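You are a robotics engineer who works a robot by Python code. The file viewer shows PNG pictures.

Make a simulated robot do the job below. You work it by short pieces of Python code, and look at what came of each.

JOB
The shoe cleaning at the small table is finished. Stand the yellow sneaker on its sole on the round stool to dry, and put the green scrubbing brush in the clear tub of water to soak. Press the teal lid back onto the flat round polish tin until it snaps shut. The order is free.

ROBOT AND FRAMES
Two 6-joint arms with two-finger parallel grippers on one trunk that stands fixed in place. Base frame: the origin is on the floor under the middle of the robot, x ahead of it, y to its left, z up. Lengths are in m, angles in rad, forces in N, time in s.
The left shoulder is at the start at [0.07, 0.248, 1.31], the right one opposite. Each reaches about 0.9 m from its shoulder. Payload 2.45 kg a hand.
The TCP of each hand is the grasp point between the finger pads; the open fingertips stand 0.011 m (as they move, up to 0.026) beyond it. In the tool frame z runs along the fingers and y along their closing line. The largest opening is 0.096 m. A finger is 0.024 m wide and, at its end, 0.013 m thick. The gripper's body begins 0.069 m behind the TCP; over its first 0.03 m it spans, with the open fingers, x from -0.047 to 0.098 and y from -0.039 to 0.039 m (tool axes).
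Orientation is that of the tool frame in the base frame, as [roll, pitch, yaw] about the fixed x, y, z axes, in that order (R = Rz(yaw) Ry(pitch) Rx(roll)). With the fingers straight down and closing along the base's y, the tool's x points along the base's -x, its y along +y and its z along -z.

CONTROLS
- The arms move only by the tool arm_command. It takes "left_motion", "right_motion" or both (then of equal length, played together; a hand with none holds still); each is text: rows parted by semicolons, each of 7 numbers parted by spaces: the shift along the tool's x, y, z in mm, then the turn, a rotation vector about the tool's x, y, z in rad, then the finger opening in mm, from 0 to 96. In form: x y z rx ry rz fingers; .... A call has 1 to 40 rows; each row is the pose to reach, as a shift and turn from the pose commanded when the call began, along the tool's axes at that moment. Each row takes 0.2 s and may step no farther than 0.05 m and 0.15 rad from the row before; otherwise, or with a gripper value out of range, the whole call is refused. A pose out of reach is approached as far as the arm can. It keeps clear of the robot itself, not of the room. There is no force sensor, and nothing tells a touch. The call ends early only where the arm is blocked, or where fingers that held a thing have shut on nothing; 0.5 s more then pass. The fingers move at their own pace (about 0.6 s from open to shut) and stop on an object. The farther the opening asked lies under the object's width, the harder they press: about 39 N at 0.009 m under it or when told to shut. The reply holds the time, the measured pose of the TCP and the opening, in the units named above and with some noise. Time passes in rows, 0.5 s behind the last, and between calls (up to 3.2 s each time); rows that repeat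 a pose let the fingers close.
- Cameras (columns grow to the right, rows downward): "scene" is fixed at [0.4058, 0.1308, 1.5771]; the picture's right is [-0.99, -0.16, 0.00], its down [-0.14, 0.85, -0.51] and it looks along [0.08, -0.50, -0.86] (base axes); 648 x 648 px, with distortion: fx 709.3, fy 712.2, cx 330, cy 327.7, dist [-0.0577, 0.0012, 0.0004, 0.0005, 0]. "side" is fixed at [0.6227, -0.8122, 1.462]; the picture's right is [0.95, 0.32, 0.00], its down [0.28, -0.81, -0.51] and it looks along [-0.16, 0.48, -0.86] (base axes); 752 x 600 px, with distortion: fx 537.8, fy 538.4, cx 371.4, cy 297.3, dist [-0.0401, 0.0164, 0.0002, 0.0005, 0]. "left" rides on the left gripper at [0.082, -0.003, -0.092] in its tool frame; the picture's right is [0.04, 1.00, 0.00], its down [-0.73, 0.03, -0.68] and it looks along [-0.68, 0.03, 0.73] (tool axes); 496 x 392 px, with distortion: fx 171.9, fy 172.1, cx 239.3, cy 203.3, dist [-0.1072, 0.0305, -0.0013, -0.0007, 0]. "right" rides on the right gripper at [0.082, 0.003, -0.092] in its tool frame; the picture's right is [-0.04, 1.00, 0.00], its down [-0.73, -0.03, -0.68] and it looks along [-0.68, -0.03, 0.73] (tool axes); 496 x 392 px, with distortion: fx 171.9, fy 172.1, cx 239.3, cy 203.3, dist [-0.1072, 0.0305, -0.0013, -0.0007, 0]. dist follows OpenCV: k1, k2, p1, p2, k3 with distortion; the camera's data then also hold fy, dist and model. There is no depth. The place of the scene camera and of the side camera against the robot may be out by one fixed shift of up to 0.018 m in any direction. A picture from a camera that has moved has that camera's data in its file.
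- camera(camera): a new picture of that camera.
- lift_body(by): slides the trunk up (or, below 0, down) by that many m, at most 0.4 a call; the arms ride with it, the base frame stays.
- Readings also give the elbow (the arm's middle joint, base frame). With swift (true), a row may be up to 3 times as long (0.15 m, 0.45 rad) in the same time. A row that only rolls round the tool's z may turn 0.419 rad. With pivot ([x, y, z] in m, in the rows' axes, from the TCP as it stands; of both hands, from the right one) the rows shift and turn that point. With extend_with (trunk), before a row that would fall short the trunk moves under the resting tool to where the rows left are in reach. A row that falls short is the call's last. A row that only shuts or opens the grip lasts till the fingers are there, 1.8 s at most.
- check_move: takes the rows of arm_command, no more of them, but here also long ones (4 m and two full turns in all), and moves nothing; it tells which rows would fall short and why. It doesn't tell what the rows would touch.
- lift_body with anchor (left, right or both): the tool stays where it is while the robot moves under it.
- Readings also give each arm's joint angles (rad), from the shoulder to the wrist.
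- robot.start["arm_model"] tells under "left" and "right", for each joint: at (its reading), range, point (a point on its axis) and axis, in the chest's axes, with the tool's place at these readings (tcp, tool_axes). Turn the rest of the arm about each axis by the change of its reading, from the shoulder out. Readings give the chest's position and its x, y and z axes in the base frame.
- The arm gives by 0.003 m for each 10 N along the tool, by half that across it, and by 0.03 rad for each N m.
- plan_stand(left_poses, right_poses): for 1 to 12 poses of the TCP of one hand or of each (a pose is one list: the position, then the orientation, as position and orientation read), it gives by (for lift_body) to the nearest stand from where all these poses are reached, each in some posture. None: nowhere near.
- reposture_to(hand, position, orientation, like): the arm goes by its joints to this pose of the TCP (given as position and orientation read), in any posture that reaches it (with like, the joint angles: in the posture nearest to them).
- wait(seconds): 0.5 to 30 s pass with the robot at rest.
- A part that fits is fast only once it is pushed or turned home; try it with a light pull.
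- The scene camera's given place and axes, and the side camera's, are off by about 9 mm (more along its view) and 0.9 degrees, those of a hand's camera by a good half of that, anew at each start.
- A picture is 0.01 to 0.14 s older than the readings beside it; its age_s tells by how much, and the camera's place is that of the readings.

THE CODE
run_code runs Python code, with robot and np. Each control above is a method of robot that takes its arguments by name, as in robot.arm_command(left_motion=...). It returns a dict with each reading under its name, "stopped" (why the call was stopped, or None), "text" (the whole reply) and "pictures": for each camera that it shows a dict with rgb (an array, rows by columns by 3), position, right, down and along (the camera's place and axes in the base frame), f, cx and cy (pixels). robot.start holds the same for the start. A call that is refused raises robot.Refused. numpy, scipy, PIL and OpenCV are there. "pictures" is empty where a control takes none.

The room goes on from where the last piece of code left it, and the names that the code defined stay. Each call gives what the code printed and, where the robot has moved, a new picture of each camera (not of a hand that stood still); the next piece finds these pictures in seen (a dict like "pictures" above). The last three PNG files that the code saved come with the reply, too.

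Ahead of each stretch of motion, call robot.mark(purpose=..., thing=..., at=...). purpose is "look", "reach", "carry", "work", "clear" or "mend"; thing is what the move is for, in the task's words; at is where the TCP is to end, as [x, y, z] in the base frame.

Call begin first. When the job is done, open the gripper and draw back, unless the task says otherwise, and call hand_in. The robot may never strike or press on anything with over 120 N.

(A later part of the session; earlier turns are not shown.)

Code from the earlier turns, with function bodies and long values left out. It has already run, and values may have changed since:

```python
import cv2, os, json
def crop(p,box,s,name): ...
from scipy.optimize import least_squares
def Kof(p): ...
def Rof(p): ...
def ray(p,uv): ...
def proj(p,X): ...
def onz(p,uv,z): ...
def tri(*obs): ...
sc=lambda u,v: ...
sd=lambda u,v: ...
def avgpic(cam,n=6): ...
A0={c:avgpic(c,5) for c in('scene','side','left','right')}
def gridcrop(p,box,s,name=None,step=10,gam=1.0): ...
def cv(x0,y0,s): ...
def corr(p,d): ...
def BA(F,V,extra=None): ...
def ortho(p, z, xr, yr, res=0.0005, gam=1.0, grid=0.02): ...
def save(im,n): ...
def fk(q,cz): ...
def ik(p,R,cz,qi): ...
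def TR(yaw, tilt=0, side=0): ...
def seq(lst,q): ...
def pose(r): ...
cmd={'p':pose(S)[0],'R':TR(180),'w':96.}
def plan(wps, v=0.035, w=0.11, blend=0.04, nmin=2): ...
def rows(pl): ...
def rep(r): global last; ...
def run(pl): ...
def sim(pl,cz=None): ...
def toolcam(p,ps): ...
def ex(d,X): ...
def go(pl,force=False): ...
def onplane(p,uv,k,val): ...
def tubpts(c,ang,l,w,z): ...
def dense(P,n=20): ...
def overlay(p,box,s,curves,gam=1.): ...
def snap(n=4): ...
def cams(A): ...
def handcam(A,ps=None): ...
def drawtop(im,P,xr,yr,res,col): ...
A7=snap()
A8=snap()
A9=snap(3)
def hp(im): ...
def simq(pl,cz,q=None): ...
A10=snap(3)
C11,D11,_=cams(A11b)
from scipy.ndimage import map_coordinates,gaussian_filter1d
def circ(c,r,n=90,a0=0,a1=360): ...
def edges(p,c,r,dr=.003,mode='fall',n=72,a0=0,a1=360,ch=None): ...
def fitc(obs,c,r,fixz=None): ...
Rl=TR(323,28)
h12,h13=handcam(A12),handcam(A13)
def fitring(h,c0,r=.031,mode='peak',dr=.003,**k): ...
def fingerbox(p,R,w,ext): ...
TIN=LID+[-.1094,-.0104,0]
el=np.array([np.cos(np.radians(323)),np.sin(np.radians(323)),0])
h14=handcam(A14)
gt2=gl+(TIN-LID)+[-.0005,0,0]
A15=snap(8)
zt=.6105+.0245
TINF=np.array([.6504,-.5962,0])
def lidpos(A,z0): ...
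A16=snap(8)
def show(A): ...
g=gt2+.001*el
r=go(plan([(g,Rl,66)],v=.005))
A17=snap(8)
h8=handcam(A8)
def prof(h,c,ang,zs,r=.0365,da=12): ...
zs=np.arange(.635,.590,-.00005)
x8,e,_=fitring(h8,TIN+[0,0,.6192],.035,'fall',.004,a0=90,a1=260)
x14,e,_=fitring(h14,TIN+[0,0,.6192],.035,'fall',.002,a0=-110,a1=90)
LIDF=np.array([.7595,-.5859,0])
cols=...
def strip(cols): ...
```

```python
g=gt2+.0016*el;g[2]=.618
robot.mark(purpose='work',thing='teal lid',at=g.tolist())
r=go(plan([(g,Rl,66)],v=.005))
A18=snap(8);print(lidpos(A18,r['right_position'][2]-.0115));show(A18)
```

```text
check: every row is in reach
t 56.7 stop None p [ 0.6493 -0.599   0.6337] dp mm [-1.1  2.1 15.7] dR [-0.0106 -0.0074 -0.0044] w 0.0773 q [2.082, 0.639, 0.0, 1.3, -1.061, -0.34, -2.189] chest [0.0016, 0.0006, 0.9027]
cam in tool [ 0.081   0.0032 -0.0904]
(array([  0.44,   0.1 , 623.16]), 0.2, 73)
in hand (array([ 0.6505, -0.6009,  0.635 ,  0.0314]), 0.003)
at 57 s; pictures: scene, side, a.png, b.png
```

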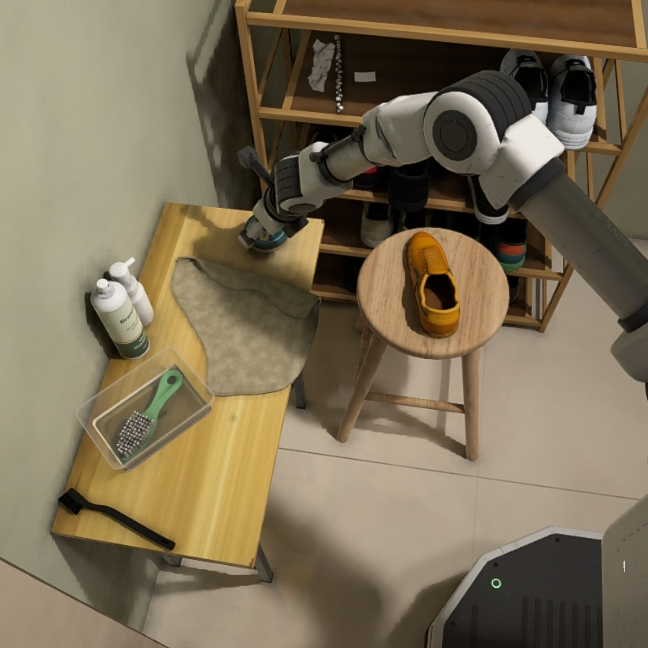

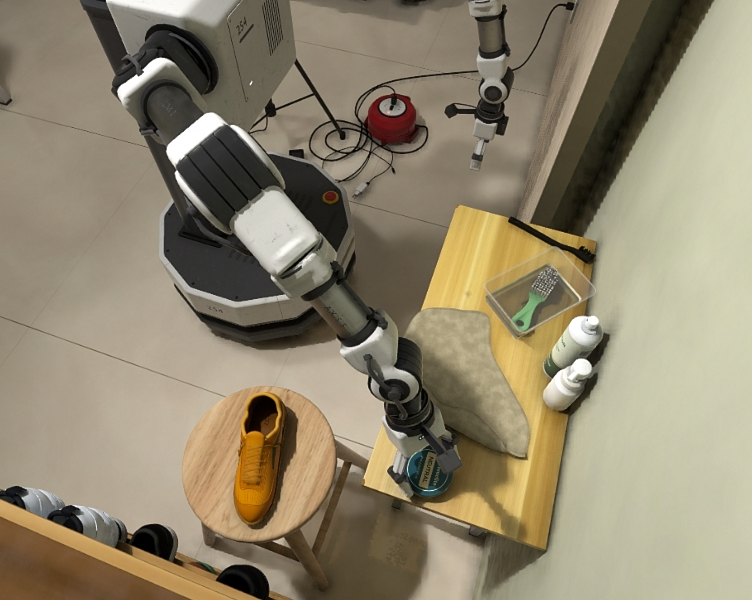

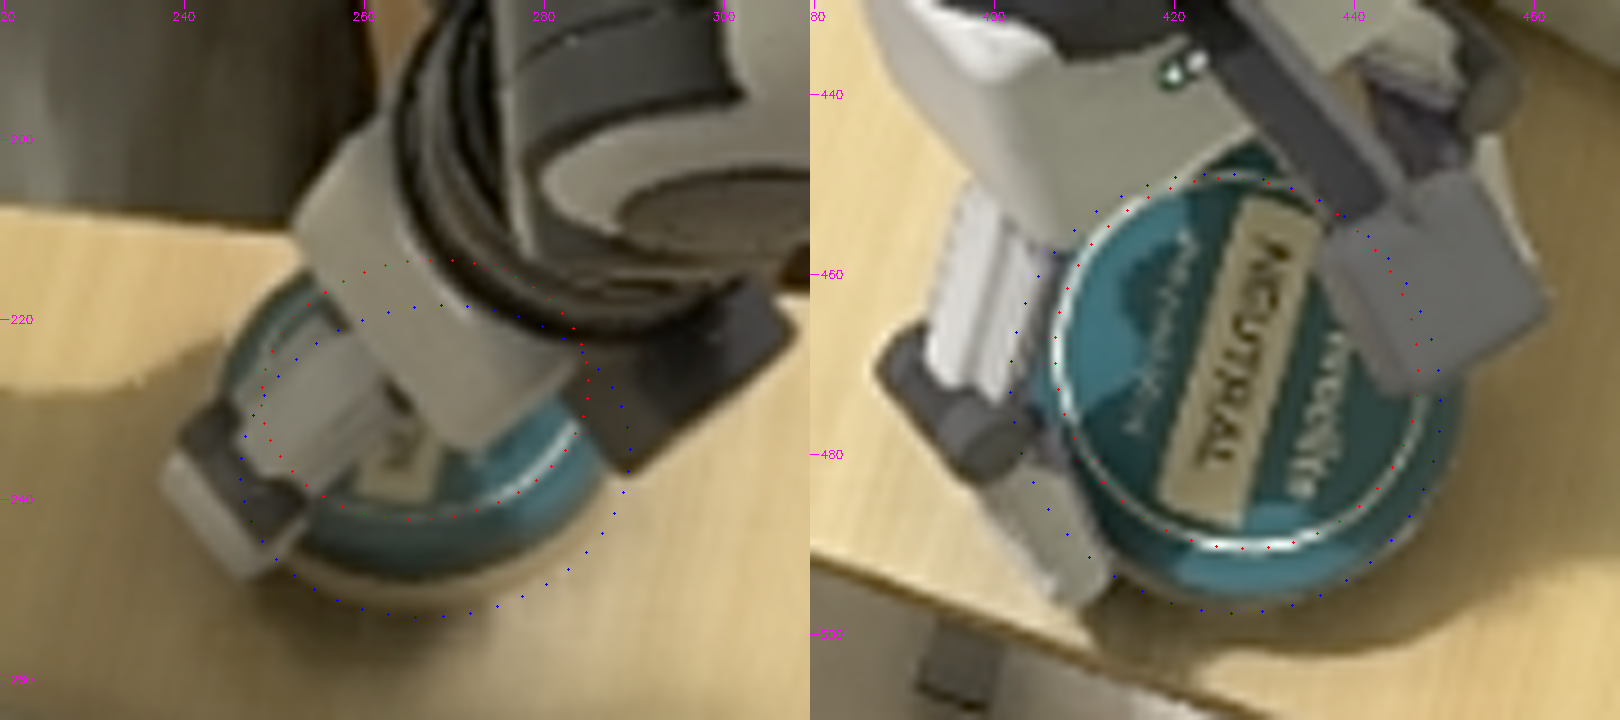

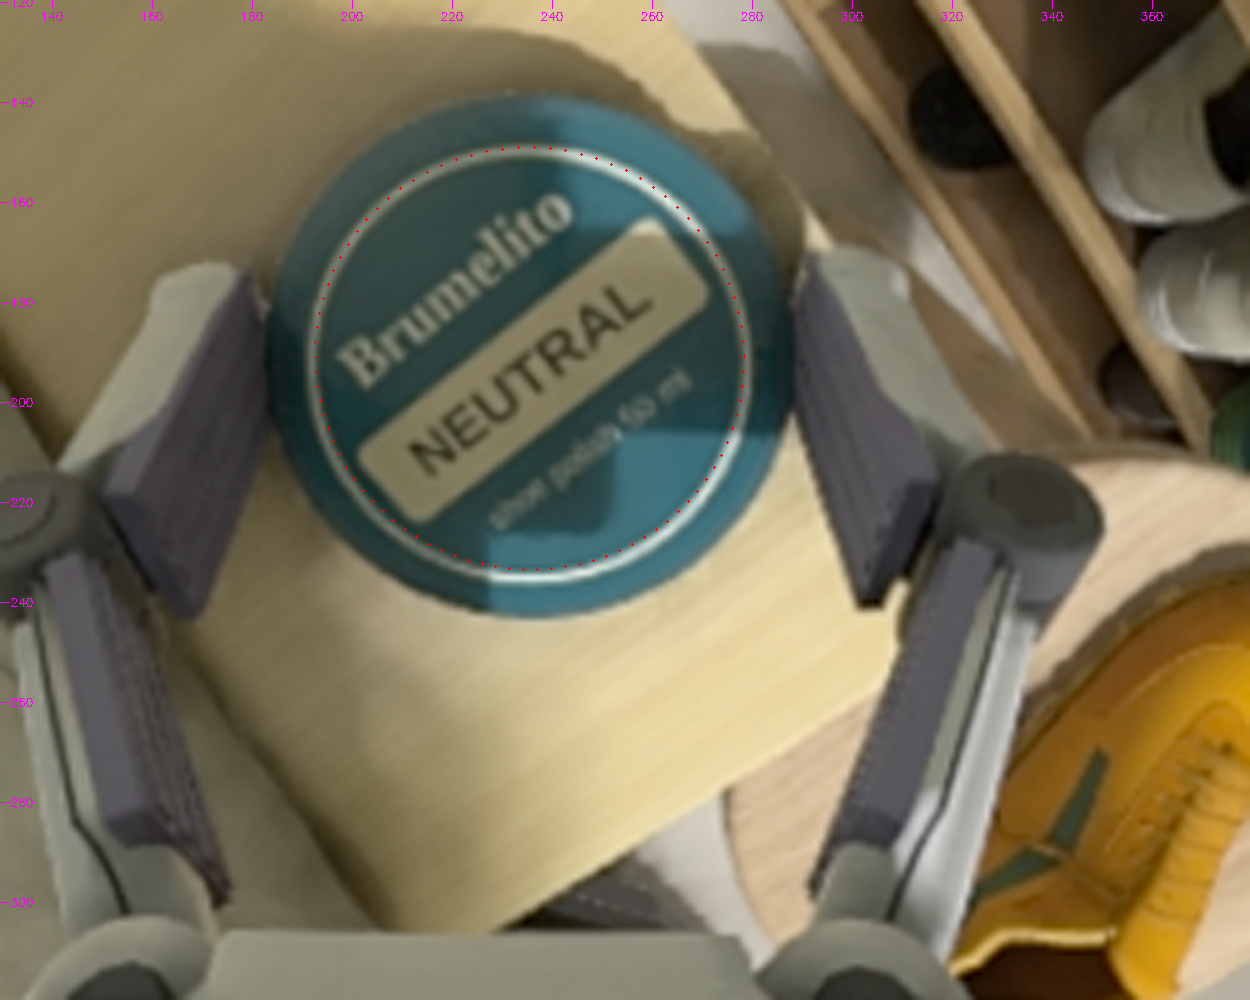

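```python
g=gt2.copy();g[2]=.643
robot.mark(purpose='work',thing='teal lid',at=g.tolist())
r=go(plan([(g,Rl,66)],v=.01))
A19=snap(8);lp=lidpos(A19,r['right_position'][2]-.010);print(lp);show(A19)
cols=[('tin C',prof(C11,TINF,108,zs)),('C15',prof(cams(A15)[0],TINF,108,zs,.0388)),('C18',prof(cams(A18)[0],TINF,108,zs,.0388)),('C19',prof(cams(A19)[0],TINF+lp[0]/1000,108,zs,.0388))]
save(strip(cols),'c.png')
save(np.hstack([gridcrop(A['scene'],(235,215,300,265),8,gam=.7) for A in(A15,A18,A19)]),'b.png')
```

```text
check: every row is in reach
t 58.0 stop None p [ 0.6495 -0.5991  0.6425] dp mm [ 0.3  1.  -0.5] dR [-0.0025 -0.001  -0.002 ] w 0.0773 q [2.128, 0.649, 0.0, 1.323, -1.061, -0.368, -2.206] chest [0.0029, -0.0007, 0.9025]
cam in tool [ 0.0814  0.0029 -0.0924]
(array([  0.26,  -0.44, 633.8 ]), 0.18, 77)
in hand (array([ 0.6505, -0.6009,  0.635 ,  0.0314]), 0.011)
at 58 s; pictures: scene, right, side, a.png, c.png, b.png
```

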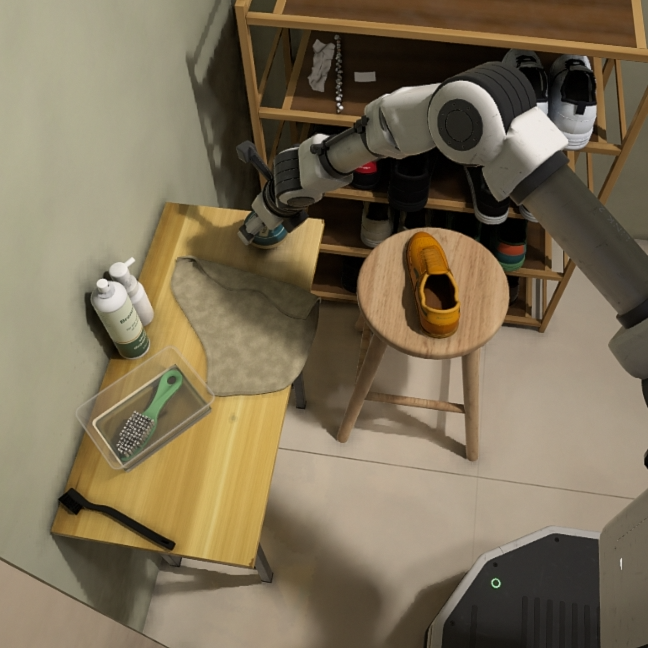

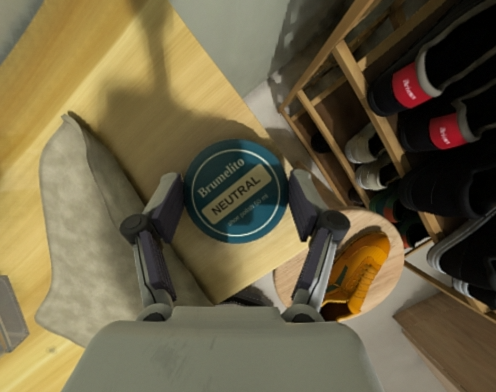

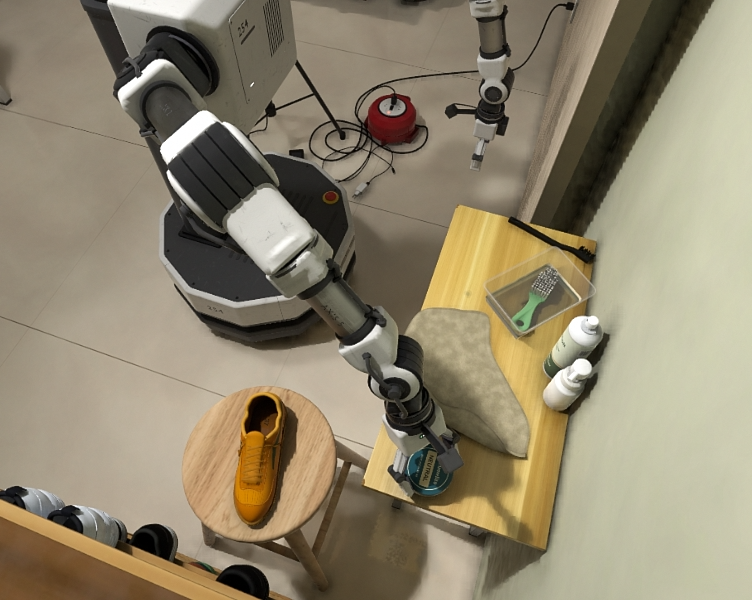

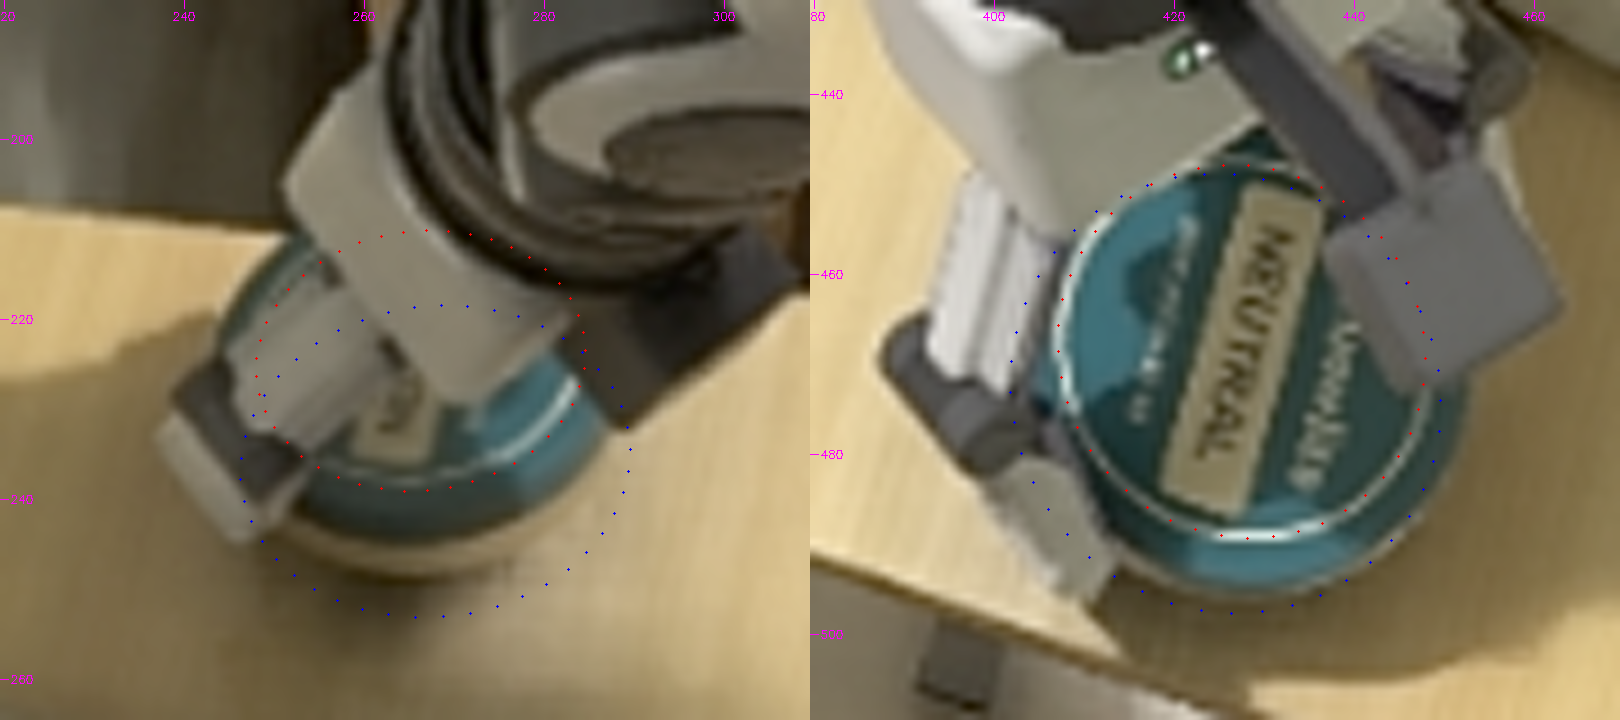

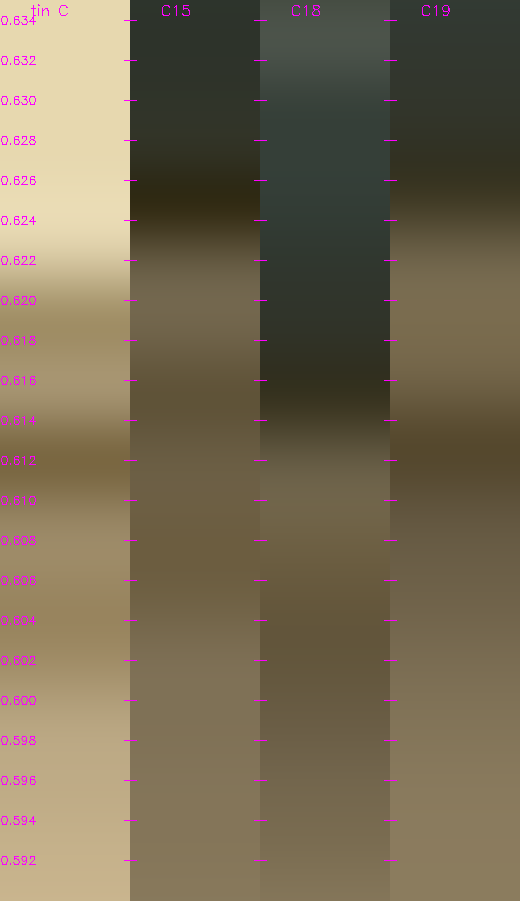

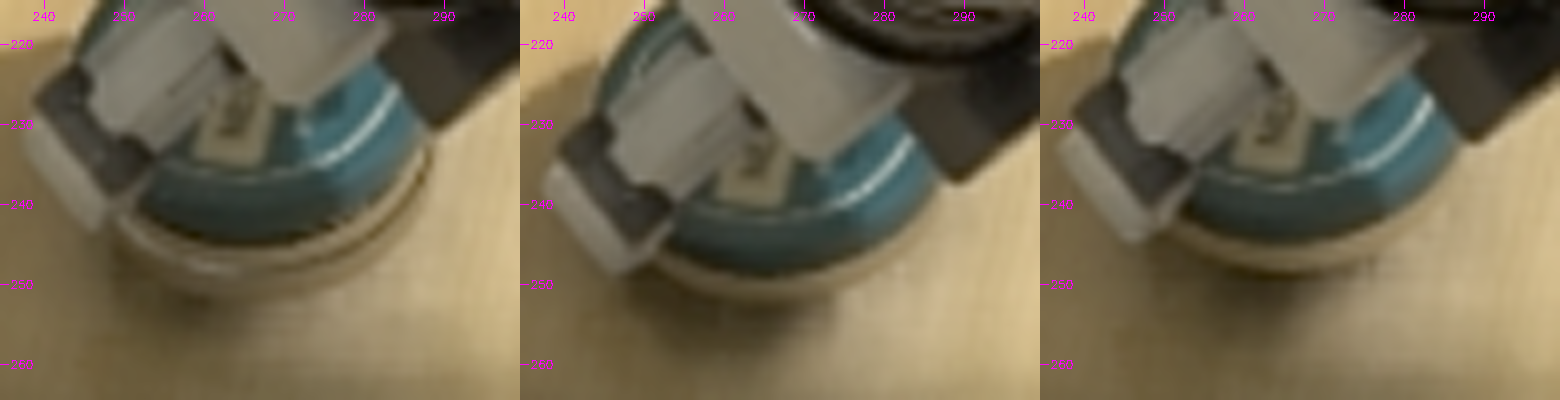

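```python
g=gt2.copy();g[2]=.6314
robot.mark(purpose='carry',thing='flat round polish tin',at=g.tolist())
r=go(plan([(g,Rl,66)],v=.007))
end=g-.05*el+[0,0,.13]
robot.mark(purpose='clear',thing='teal lid',at=end.tolist())
cmd_w=cmd['w'];cmd['w']=94.;pl=[(g,Rl,94.)]+plan([(g+[0,0,.03],Rl,96),(end,Rl,96)],v=.03,blend=.02);cmd['w']=cmd_w
r=go(pl)
A20=snap(8);C20,D20,H20=cams(A20)
c0=TINF+[0,0,.623];print('ring',fitc([(p,edges(p,c0,.031,.003,'peak')) for p in(C20,D20)],c0,.031))
save(np.vstack([gridcrop(C20,(225,200,310,260),10,gam=.7),gridcrop(D20,(385,438,470,505),10,gam=.7)]),'a.png')
save(np.hstack([gridcrop(A['side'],(160,190,620,600),2,step=40) for A in(A0,A20)]),'b.png')
save(np.hstack([gridcrop(C20,(70,340,225,480),5,step=20,gam=.8),gridcrop(D20,(470,220,610,360),5,step=20,gam=.8)]),'c.png')
```

```text
check: every row is in reach
t 59.0 stop None p [ 0.6497 -0.6001  0.6335] dp mm [0.5 0.  2.1] dR [-0.0051 -0.0015 -0.0029] w 0.0773 q [2.103, 0.646, 0.0, 1.318, -1.075, -0.349, -2.183] chest [0.0027, -0.0006, 0.9026]
check: every row is in reach
t 61.6 stop None p [ 0.6082 -0.5682  0.7626] dp mm [-1.   1.8  1.2] dR [ 0.0021  0.0005 -0.0015] w 0.0942 q [2.51, 0.707, 0.0, 1.585, -1.25, -0.593, -2.086] chest [0.0025, -0.0007, 0.9026]
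cam in tool [ 0.0813  0.0027 -0.0908]
ring (array([ 0.6503, -0.5964,  0.6229,  0.031 ]), 0.171)
at 62 s; pictures: scene, right, side, a.png, b.png, c.png
```

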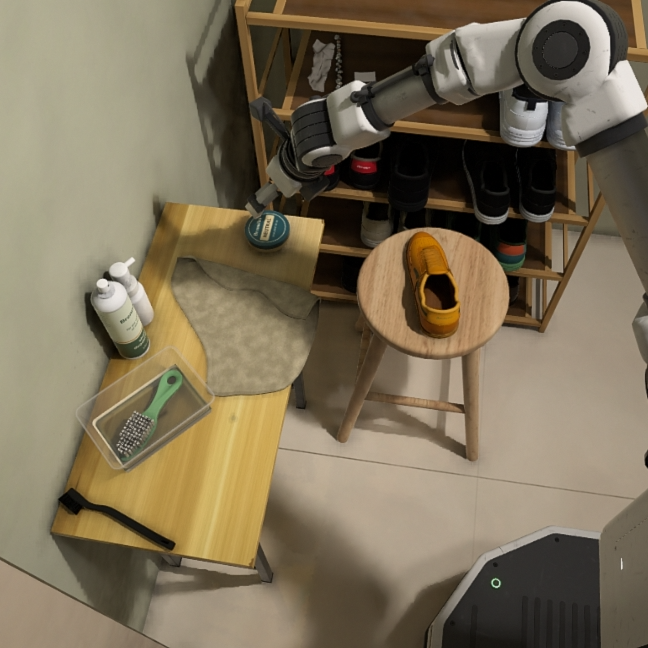

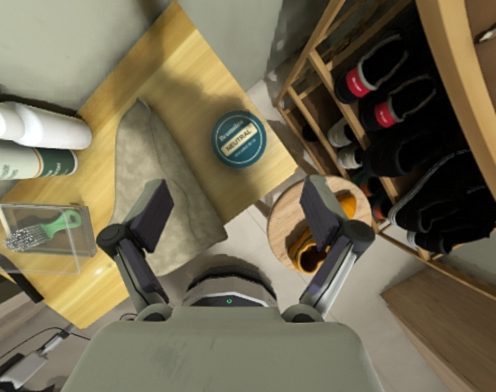

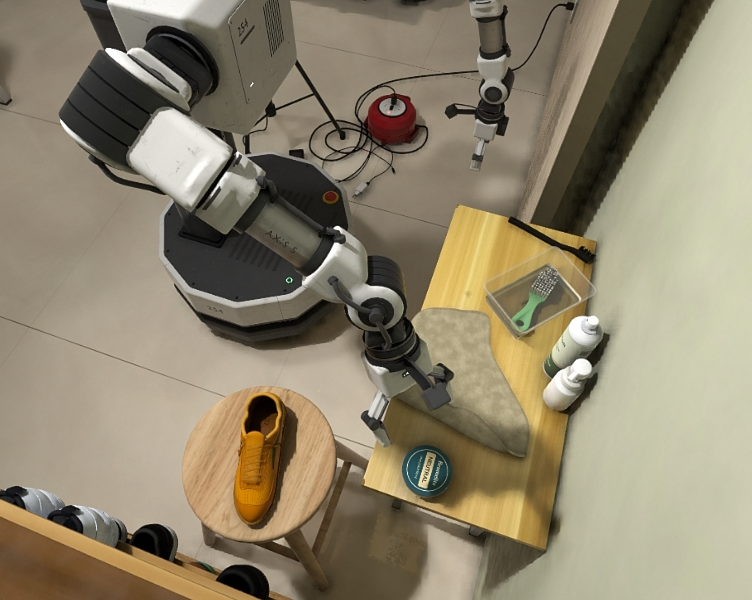

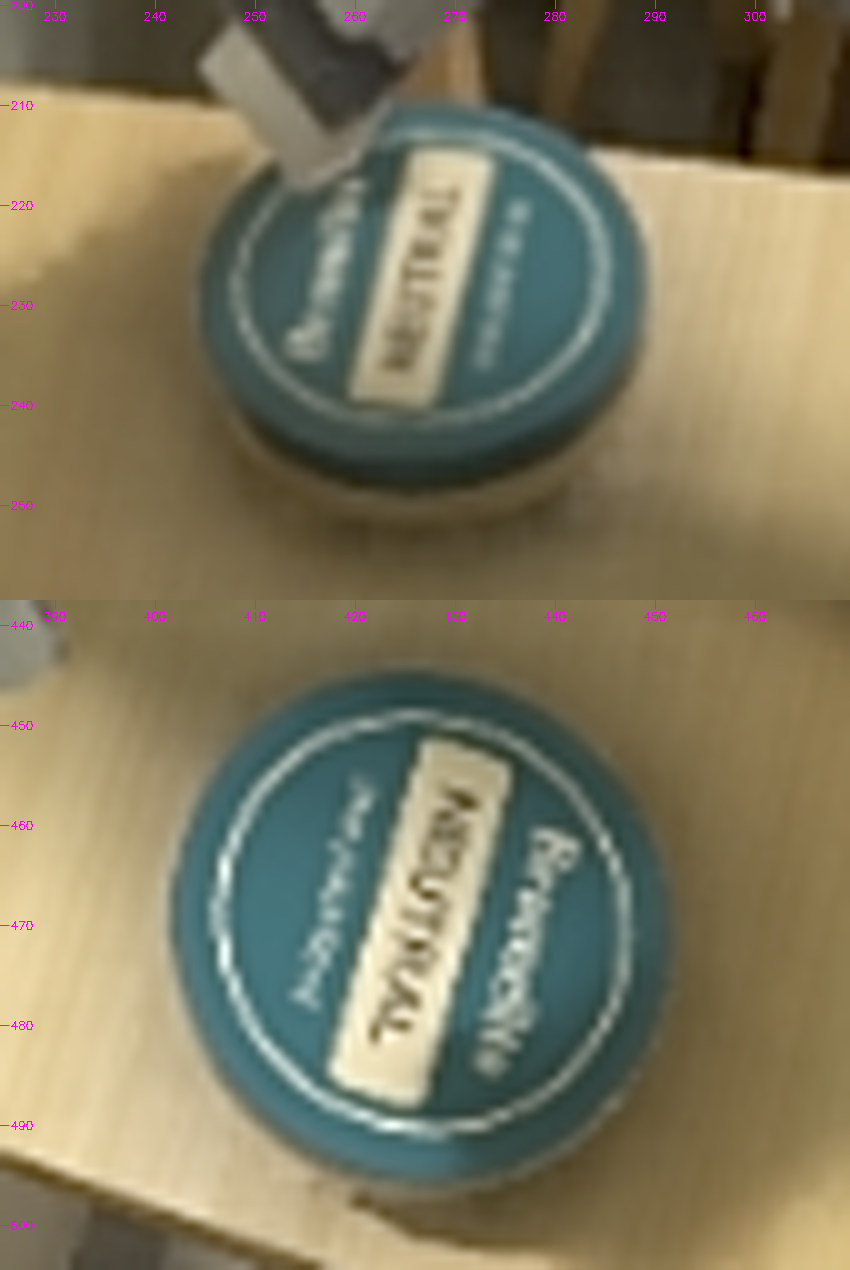

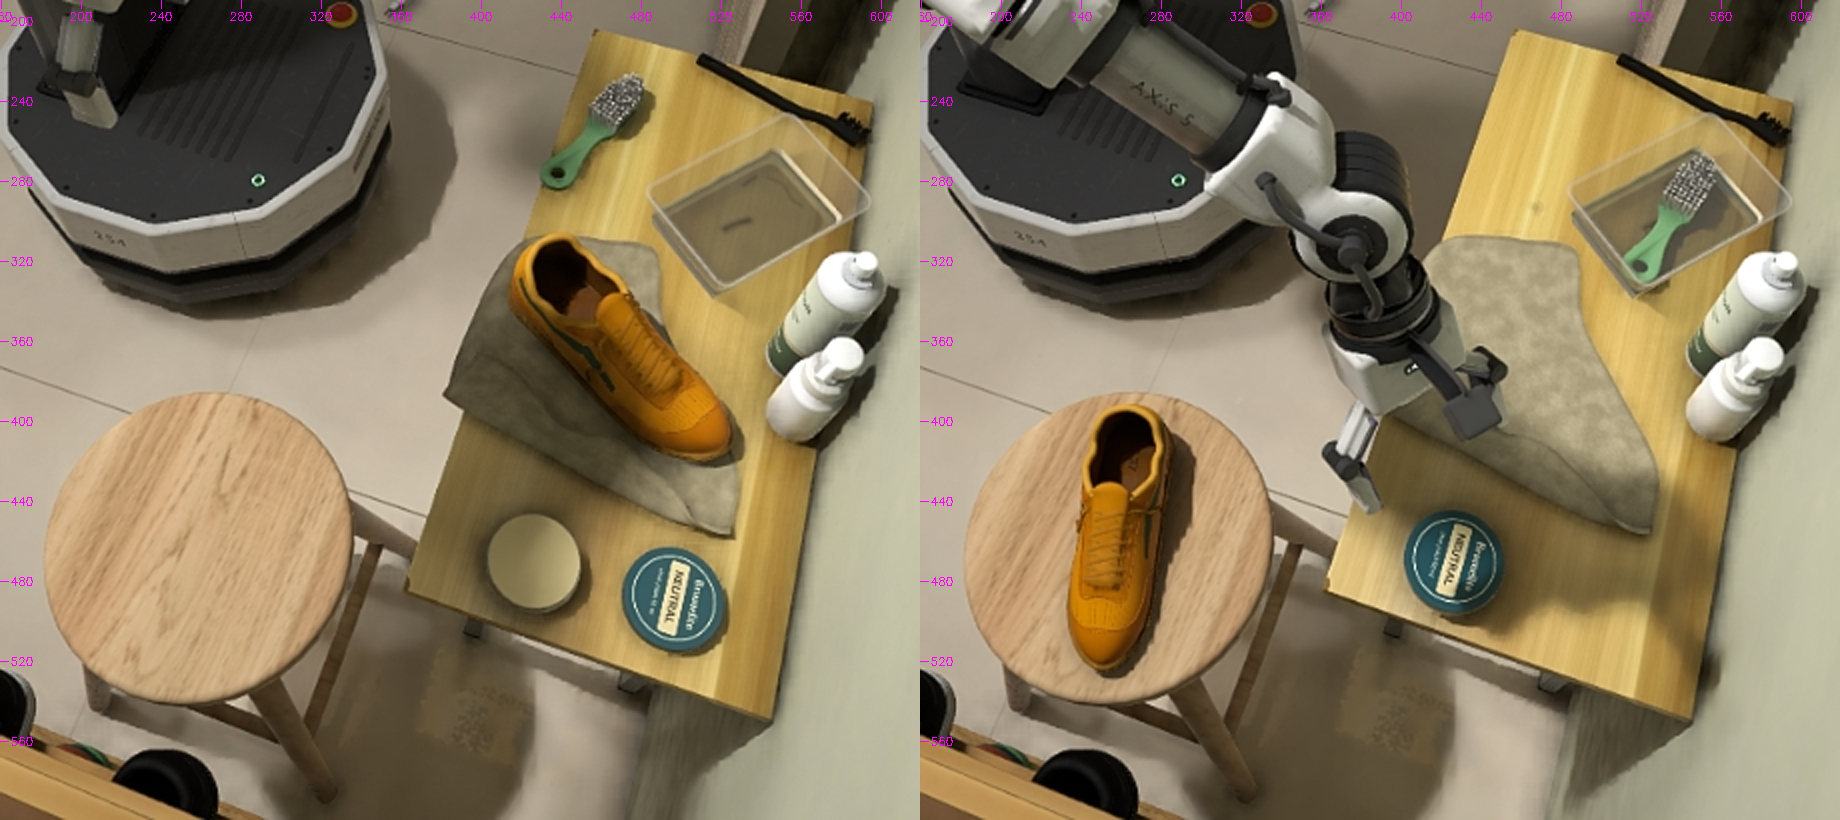

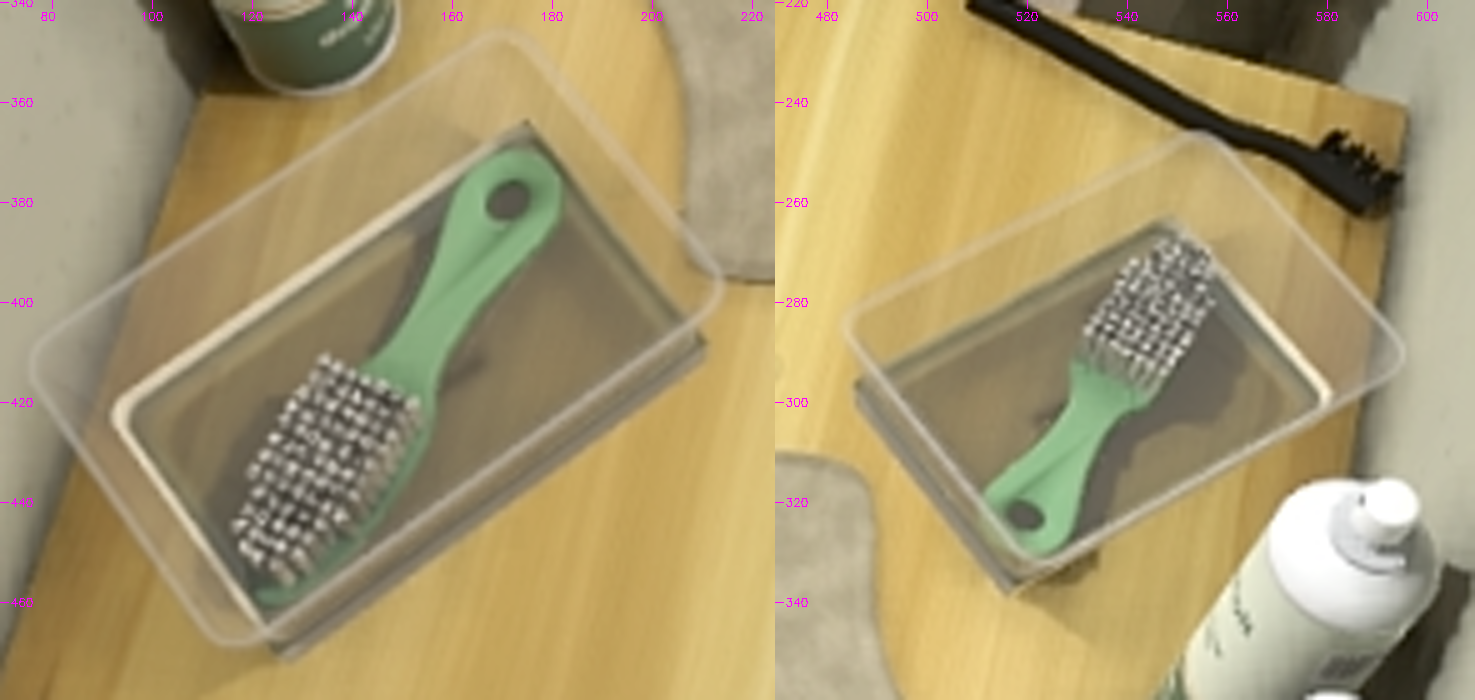

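```python
s20=cv(70,340,5);d20=cv(470,220,5)
print('hole',tri((C20,s20(507,199)),(D20,d20(249,516))))
print('bristle',tri((C20,s20(326,359)),(D20,d20(385,375))),tri((C20,s20(415,405)),(D20,d20(311,333))))
print('water corners',tri((C20,s20(527,122)),(D20,d20(240,585))),tri((C20,s20(706,343)),(D20,d20(82,383))),tri((C20,s20(280,650)),(D20,d20(393,218))))
print('bottom corner',tri((C20,s20(706,357)),(D20,d20(82,400))))
save(gridcrop(A9['right'],(0,80,125,280),5,step=20,gam=.7),'a.png')
save(gridcrop(A7['right'],(130,0,430,290),4,step=20,gam=.9),'b.png')
save(np.hstack([gridcrop(A8['right'],(0,50,160,200),5,step=20,gam=.7),gridcrop(A10['right'],(0,75,160,225),5,step=20,gam=.7)]),'c.png')
h7=handcam(A7);print(tri((h7,(405,58)),(C20,s20(706,343)),(D20,d20(82,383))))
```

```text
hole (array([ 0.7355, -0.2954,  0.618 ]), [0.0007, 0.0007])
bristle (array([ 0.7692, -0.2308,  0.6323]), [0.0007, 0.0007]) (array([ 0.7402, -0.2214,  0.6312]), [0.0003, 0.0003])
water corners (array([ 0.7377, -0.3225,  0.616 ]), [0.0002, 0.0002]) (array([ 0.6659, -0.2598,  0.6154]), [0.0002, 0.0002]) (array([ 0.7627, -0.1487,  0.6158]), [0.0005, 0.0005])
bottom corner (array([ 0.6679, -0.2599,  0.6043]), [0.0003, 0.0003])
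(array([ 0.6658, -0.2606,  0.6155]), [0.0014, 0.0008, 0.0008])
at 62 s; pictures: a.png, b.png, c.png
```

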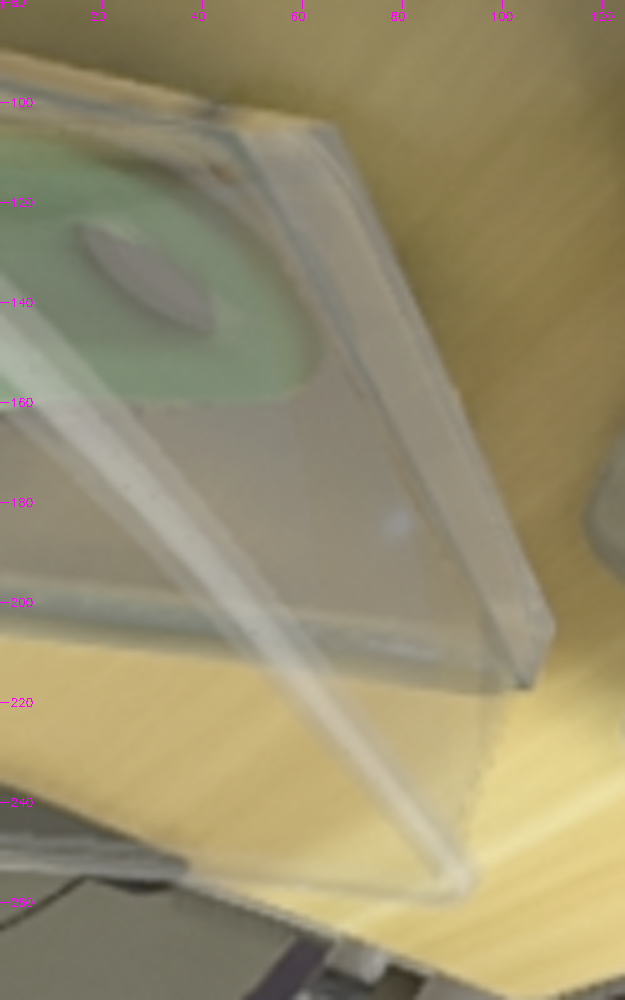

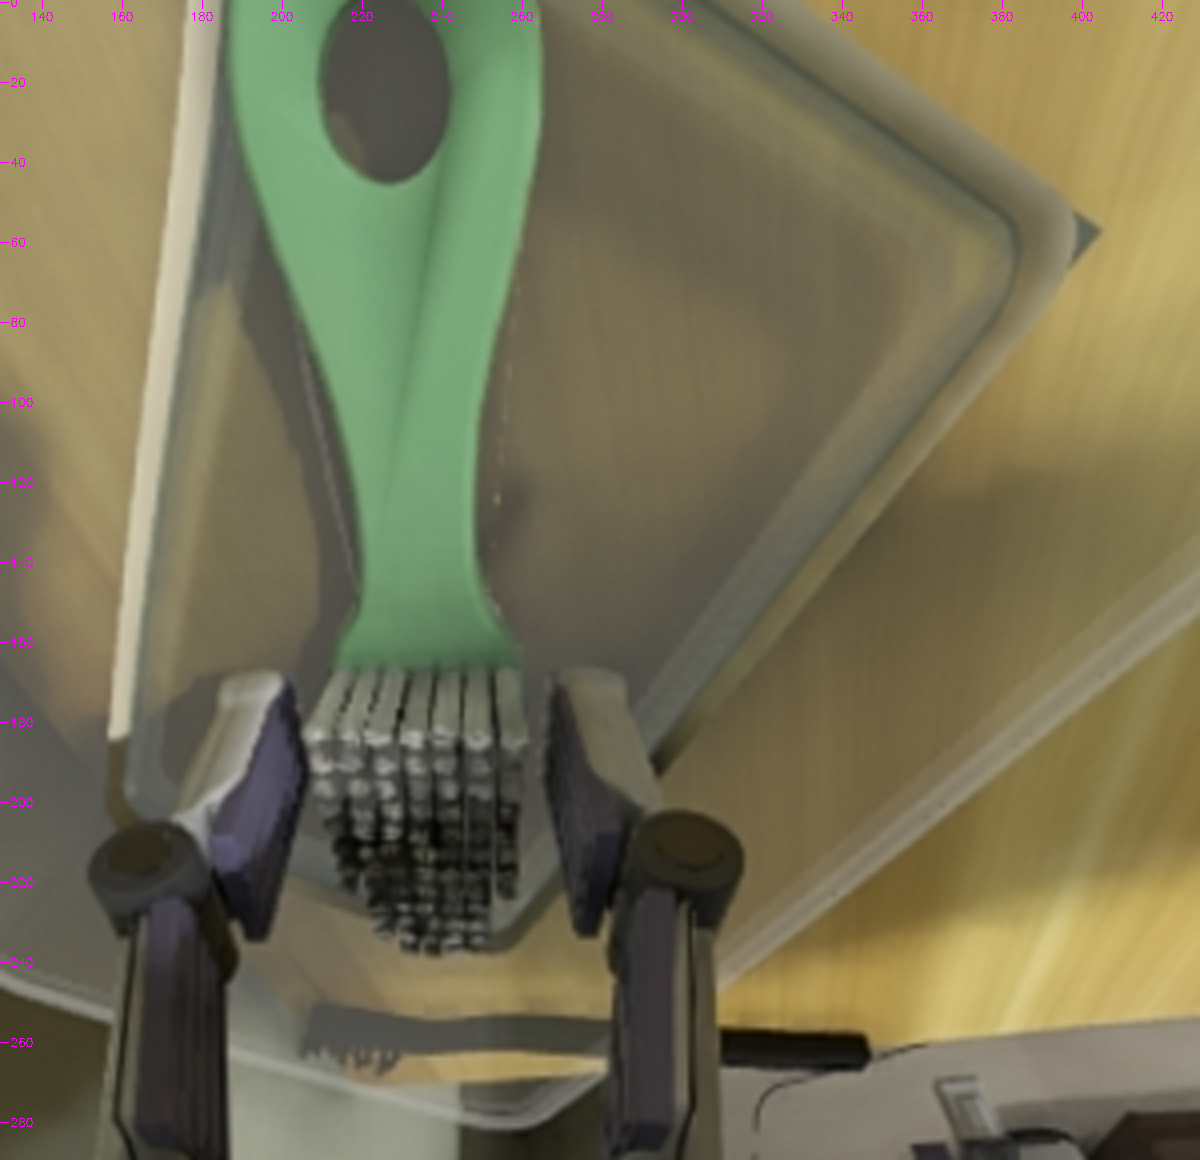

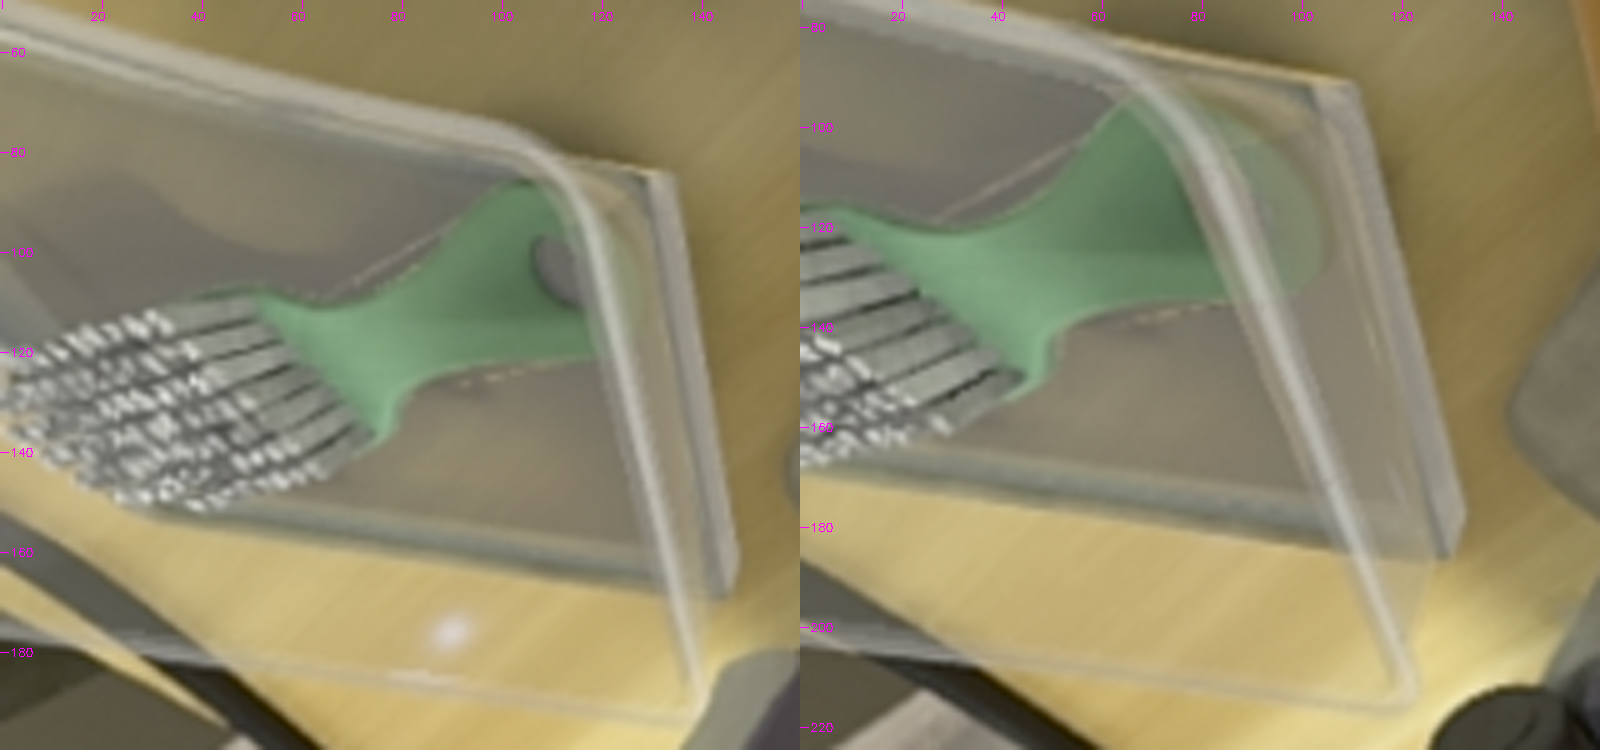

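Request:
hand_in()

```text
Handed in.
```

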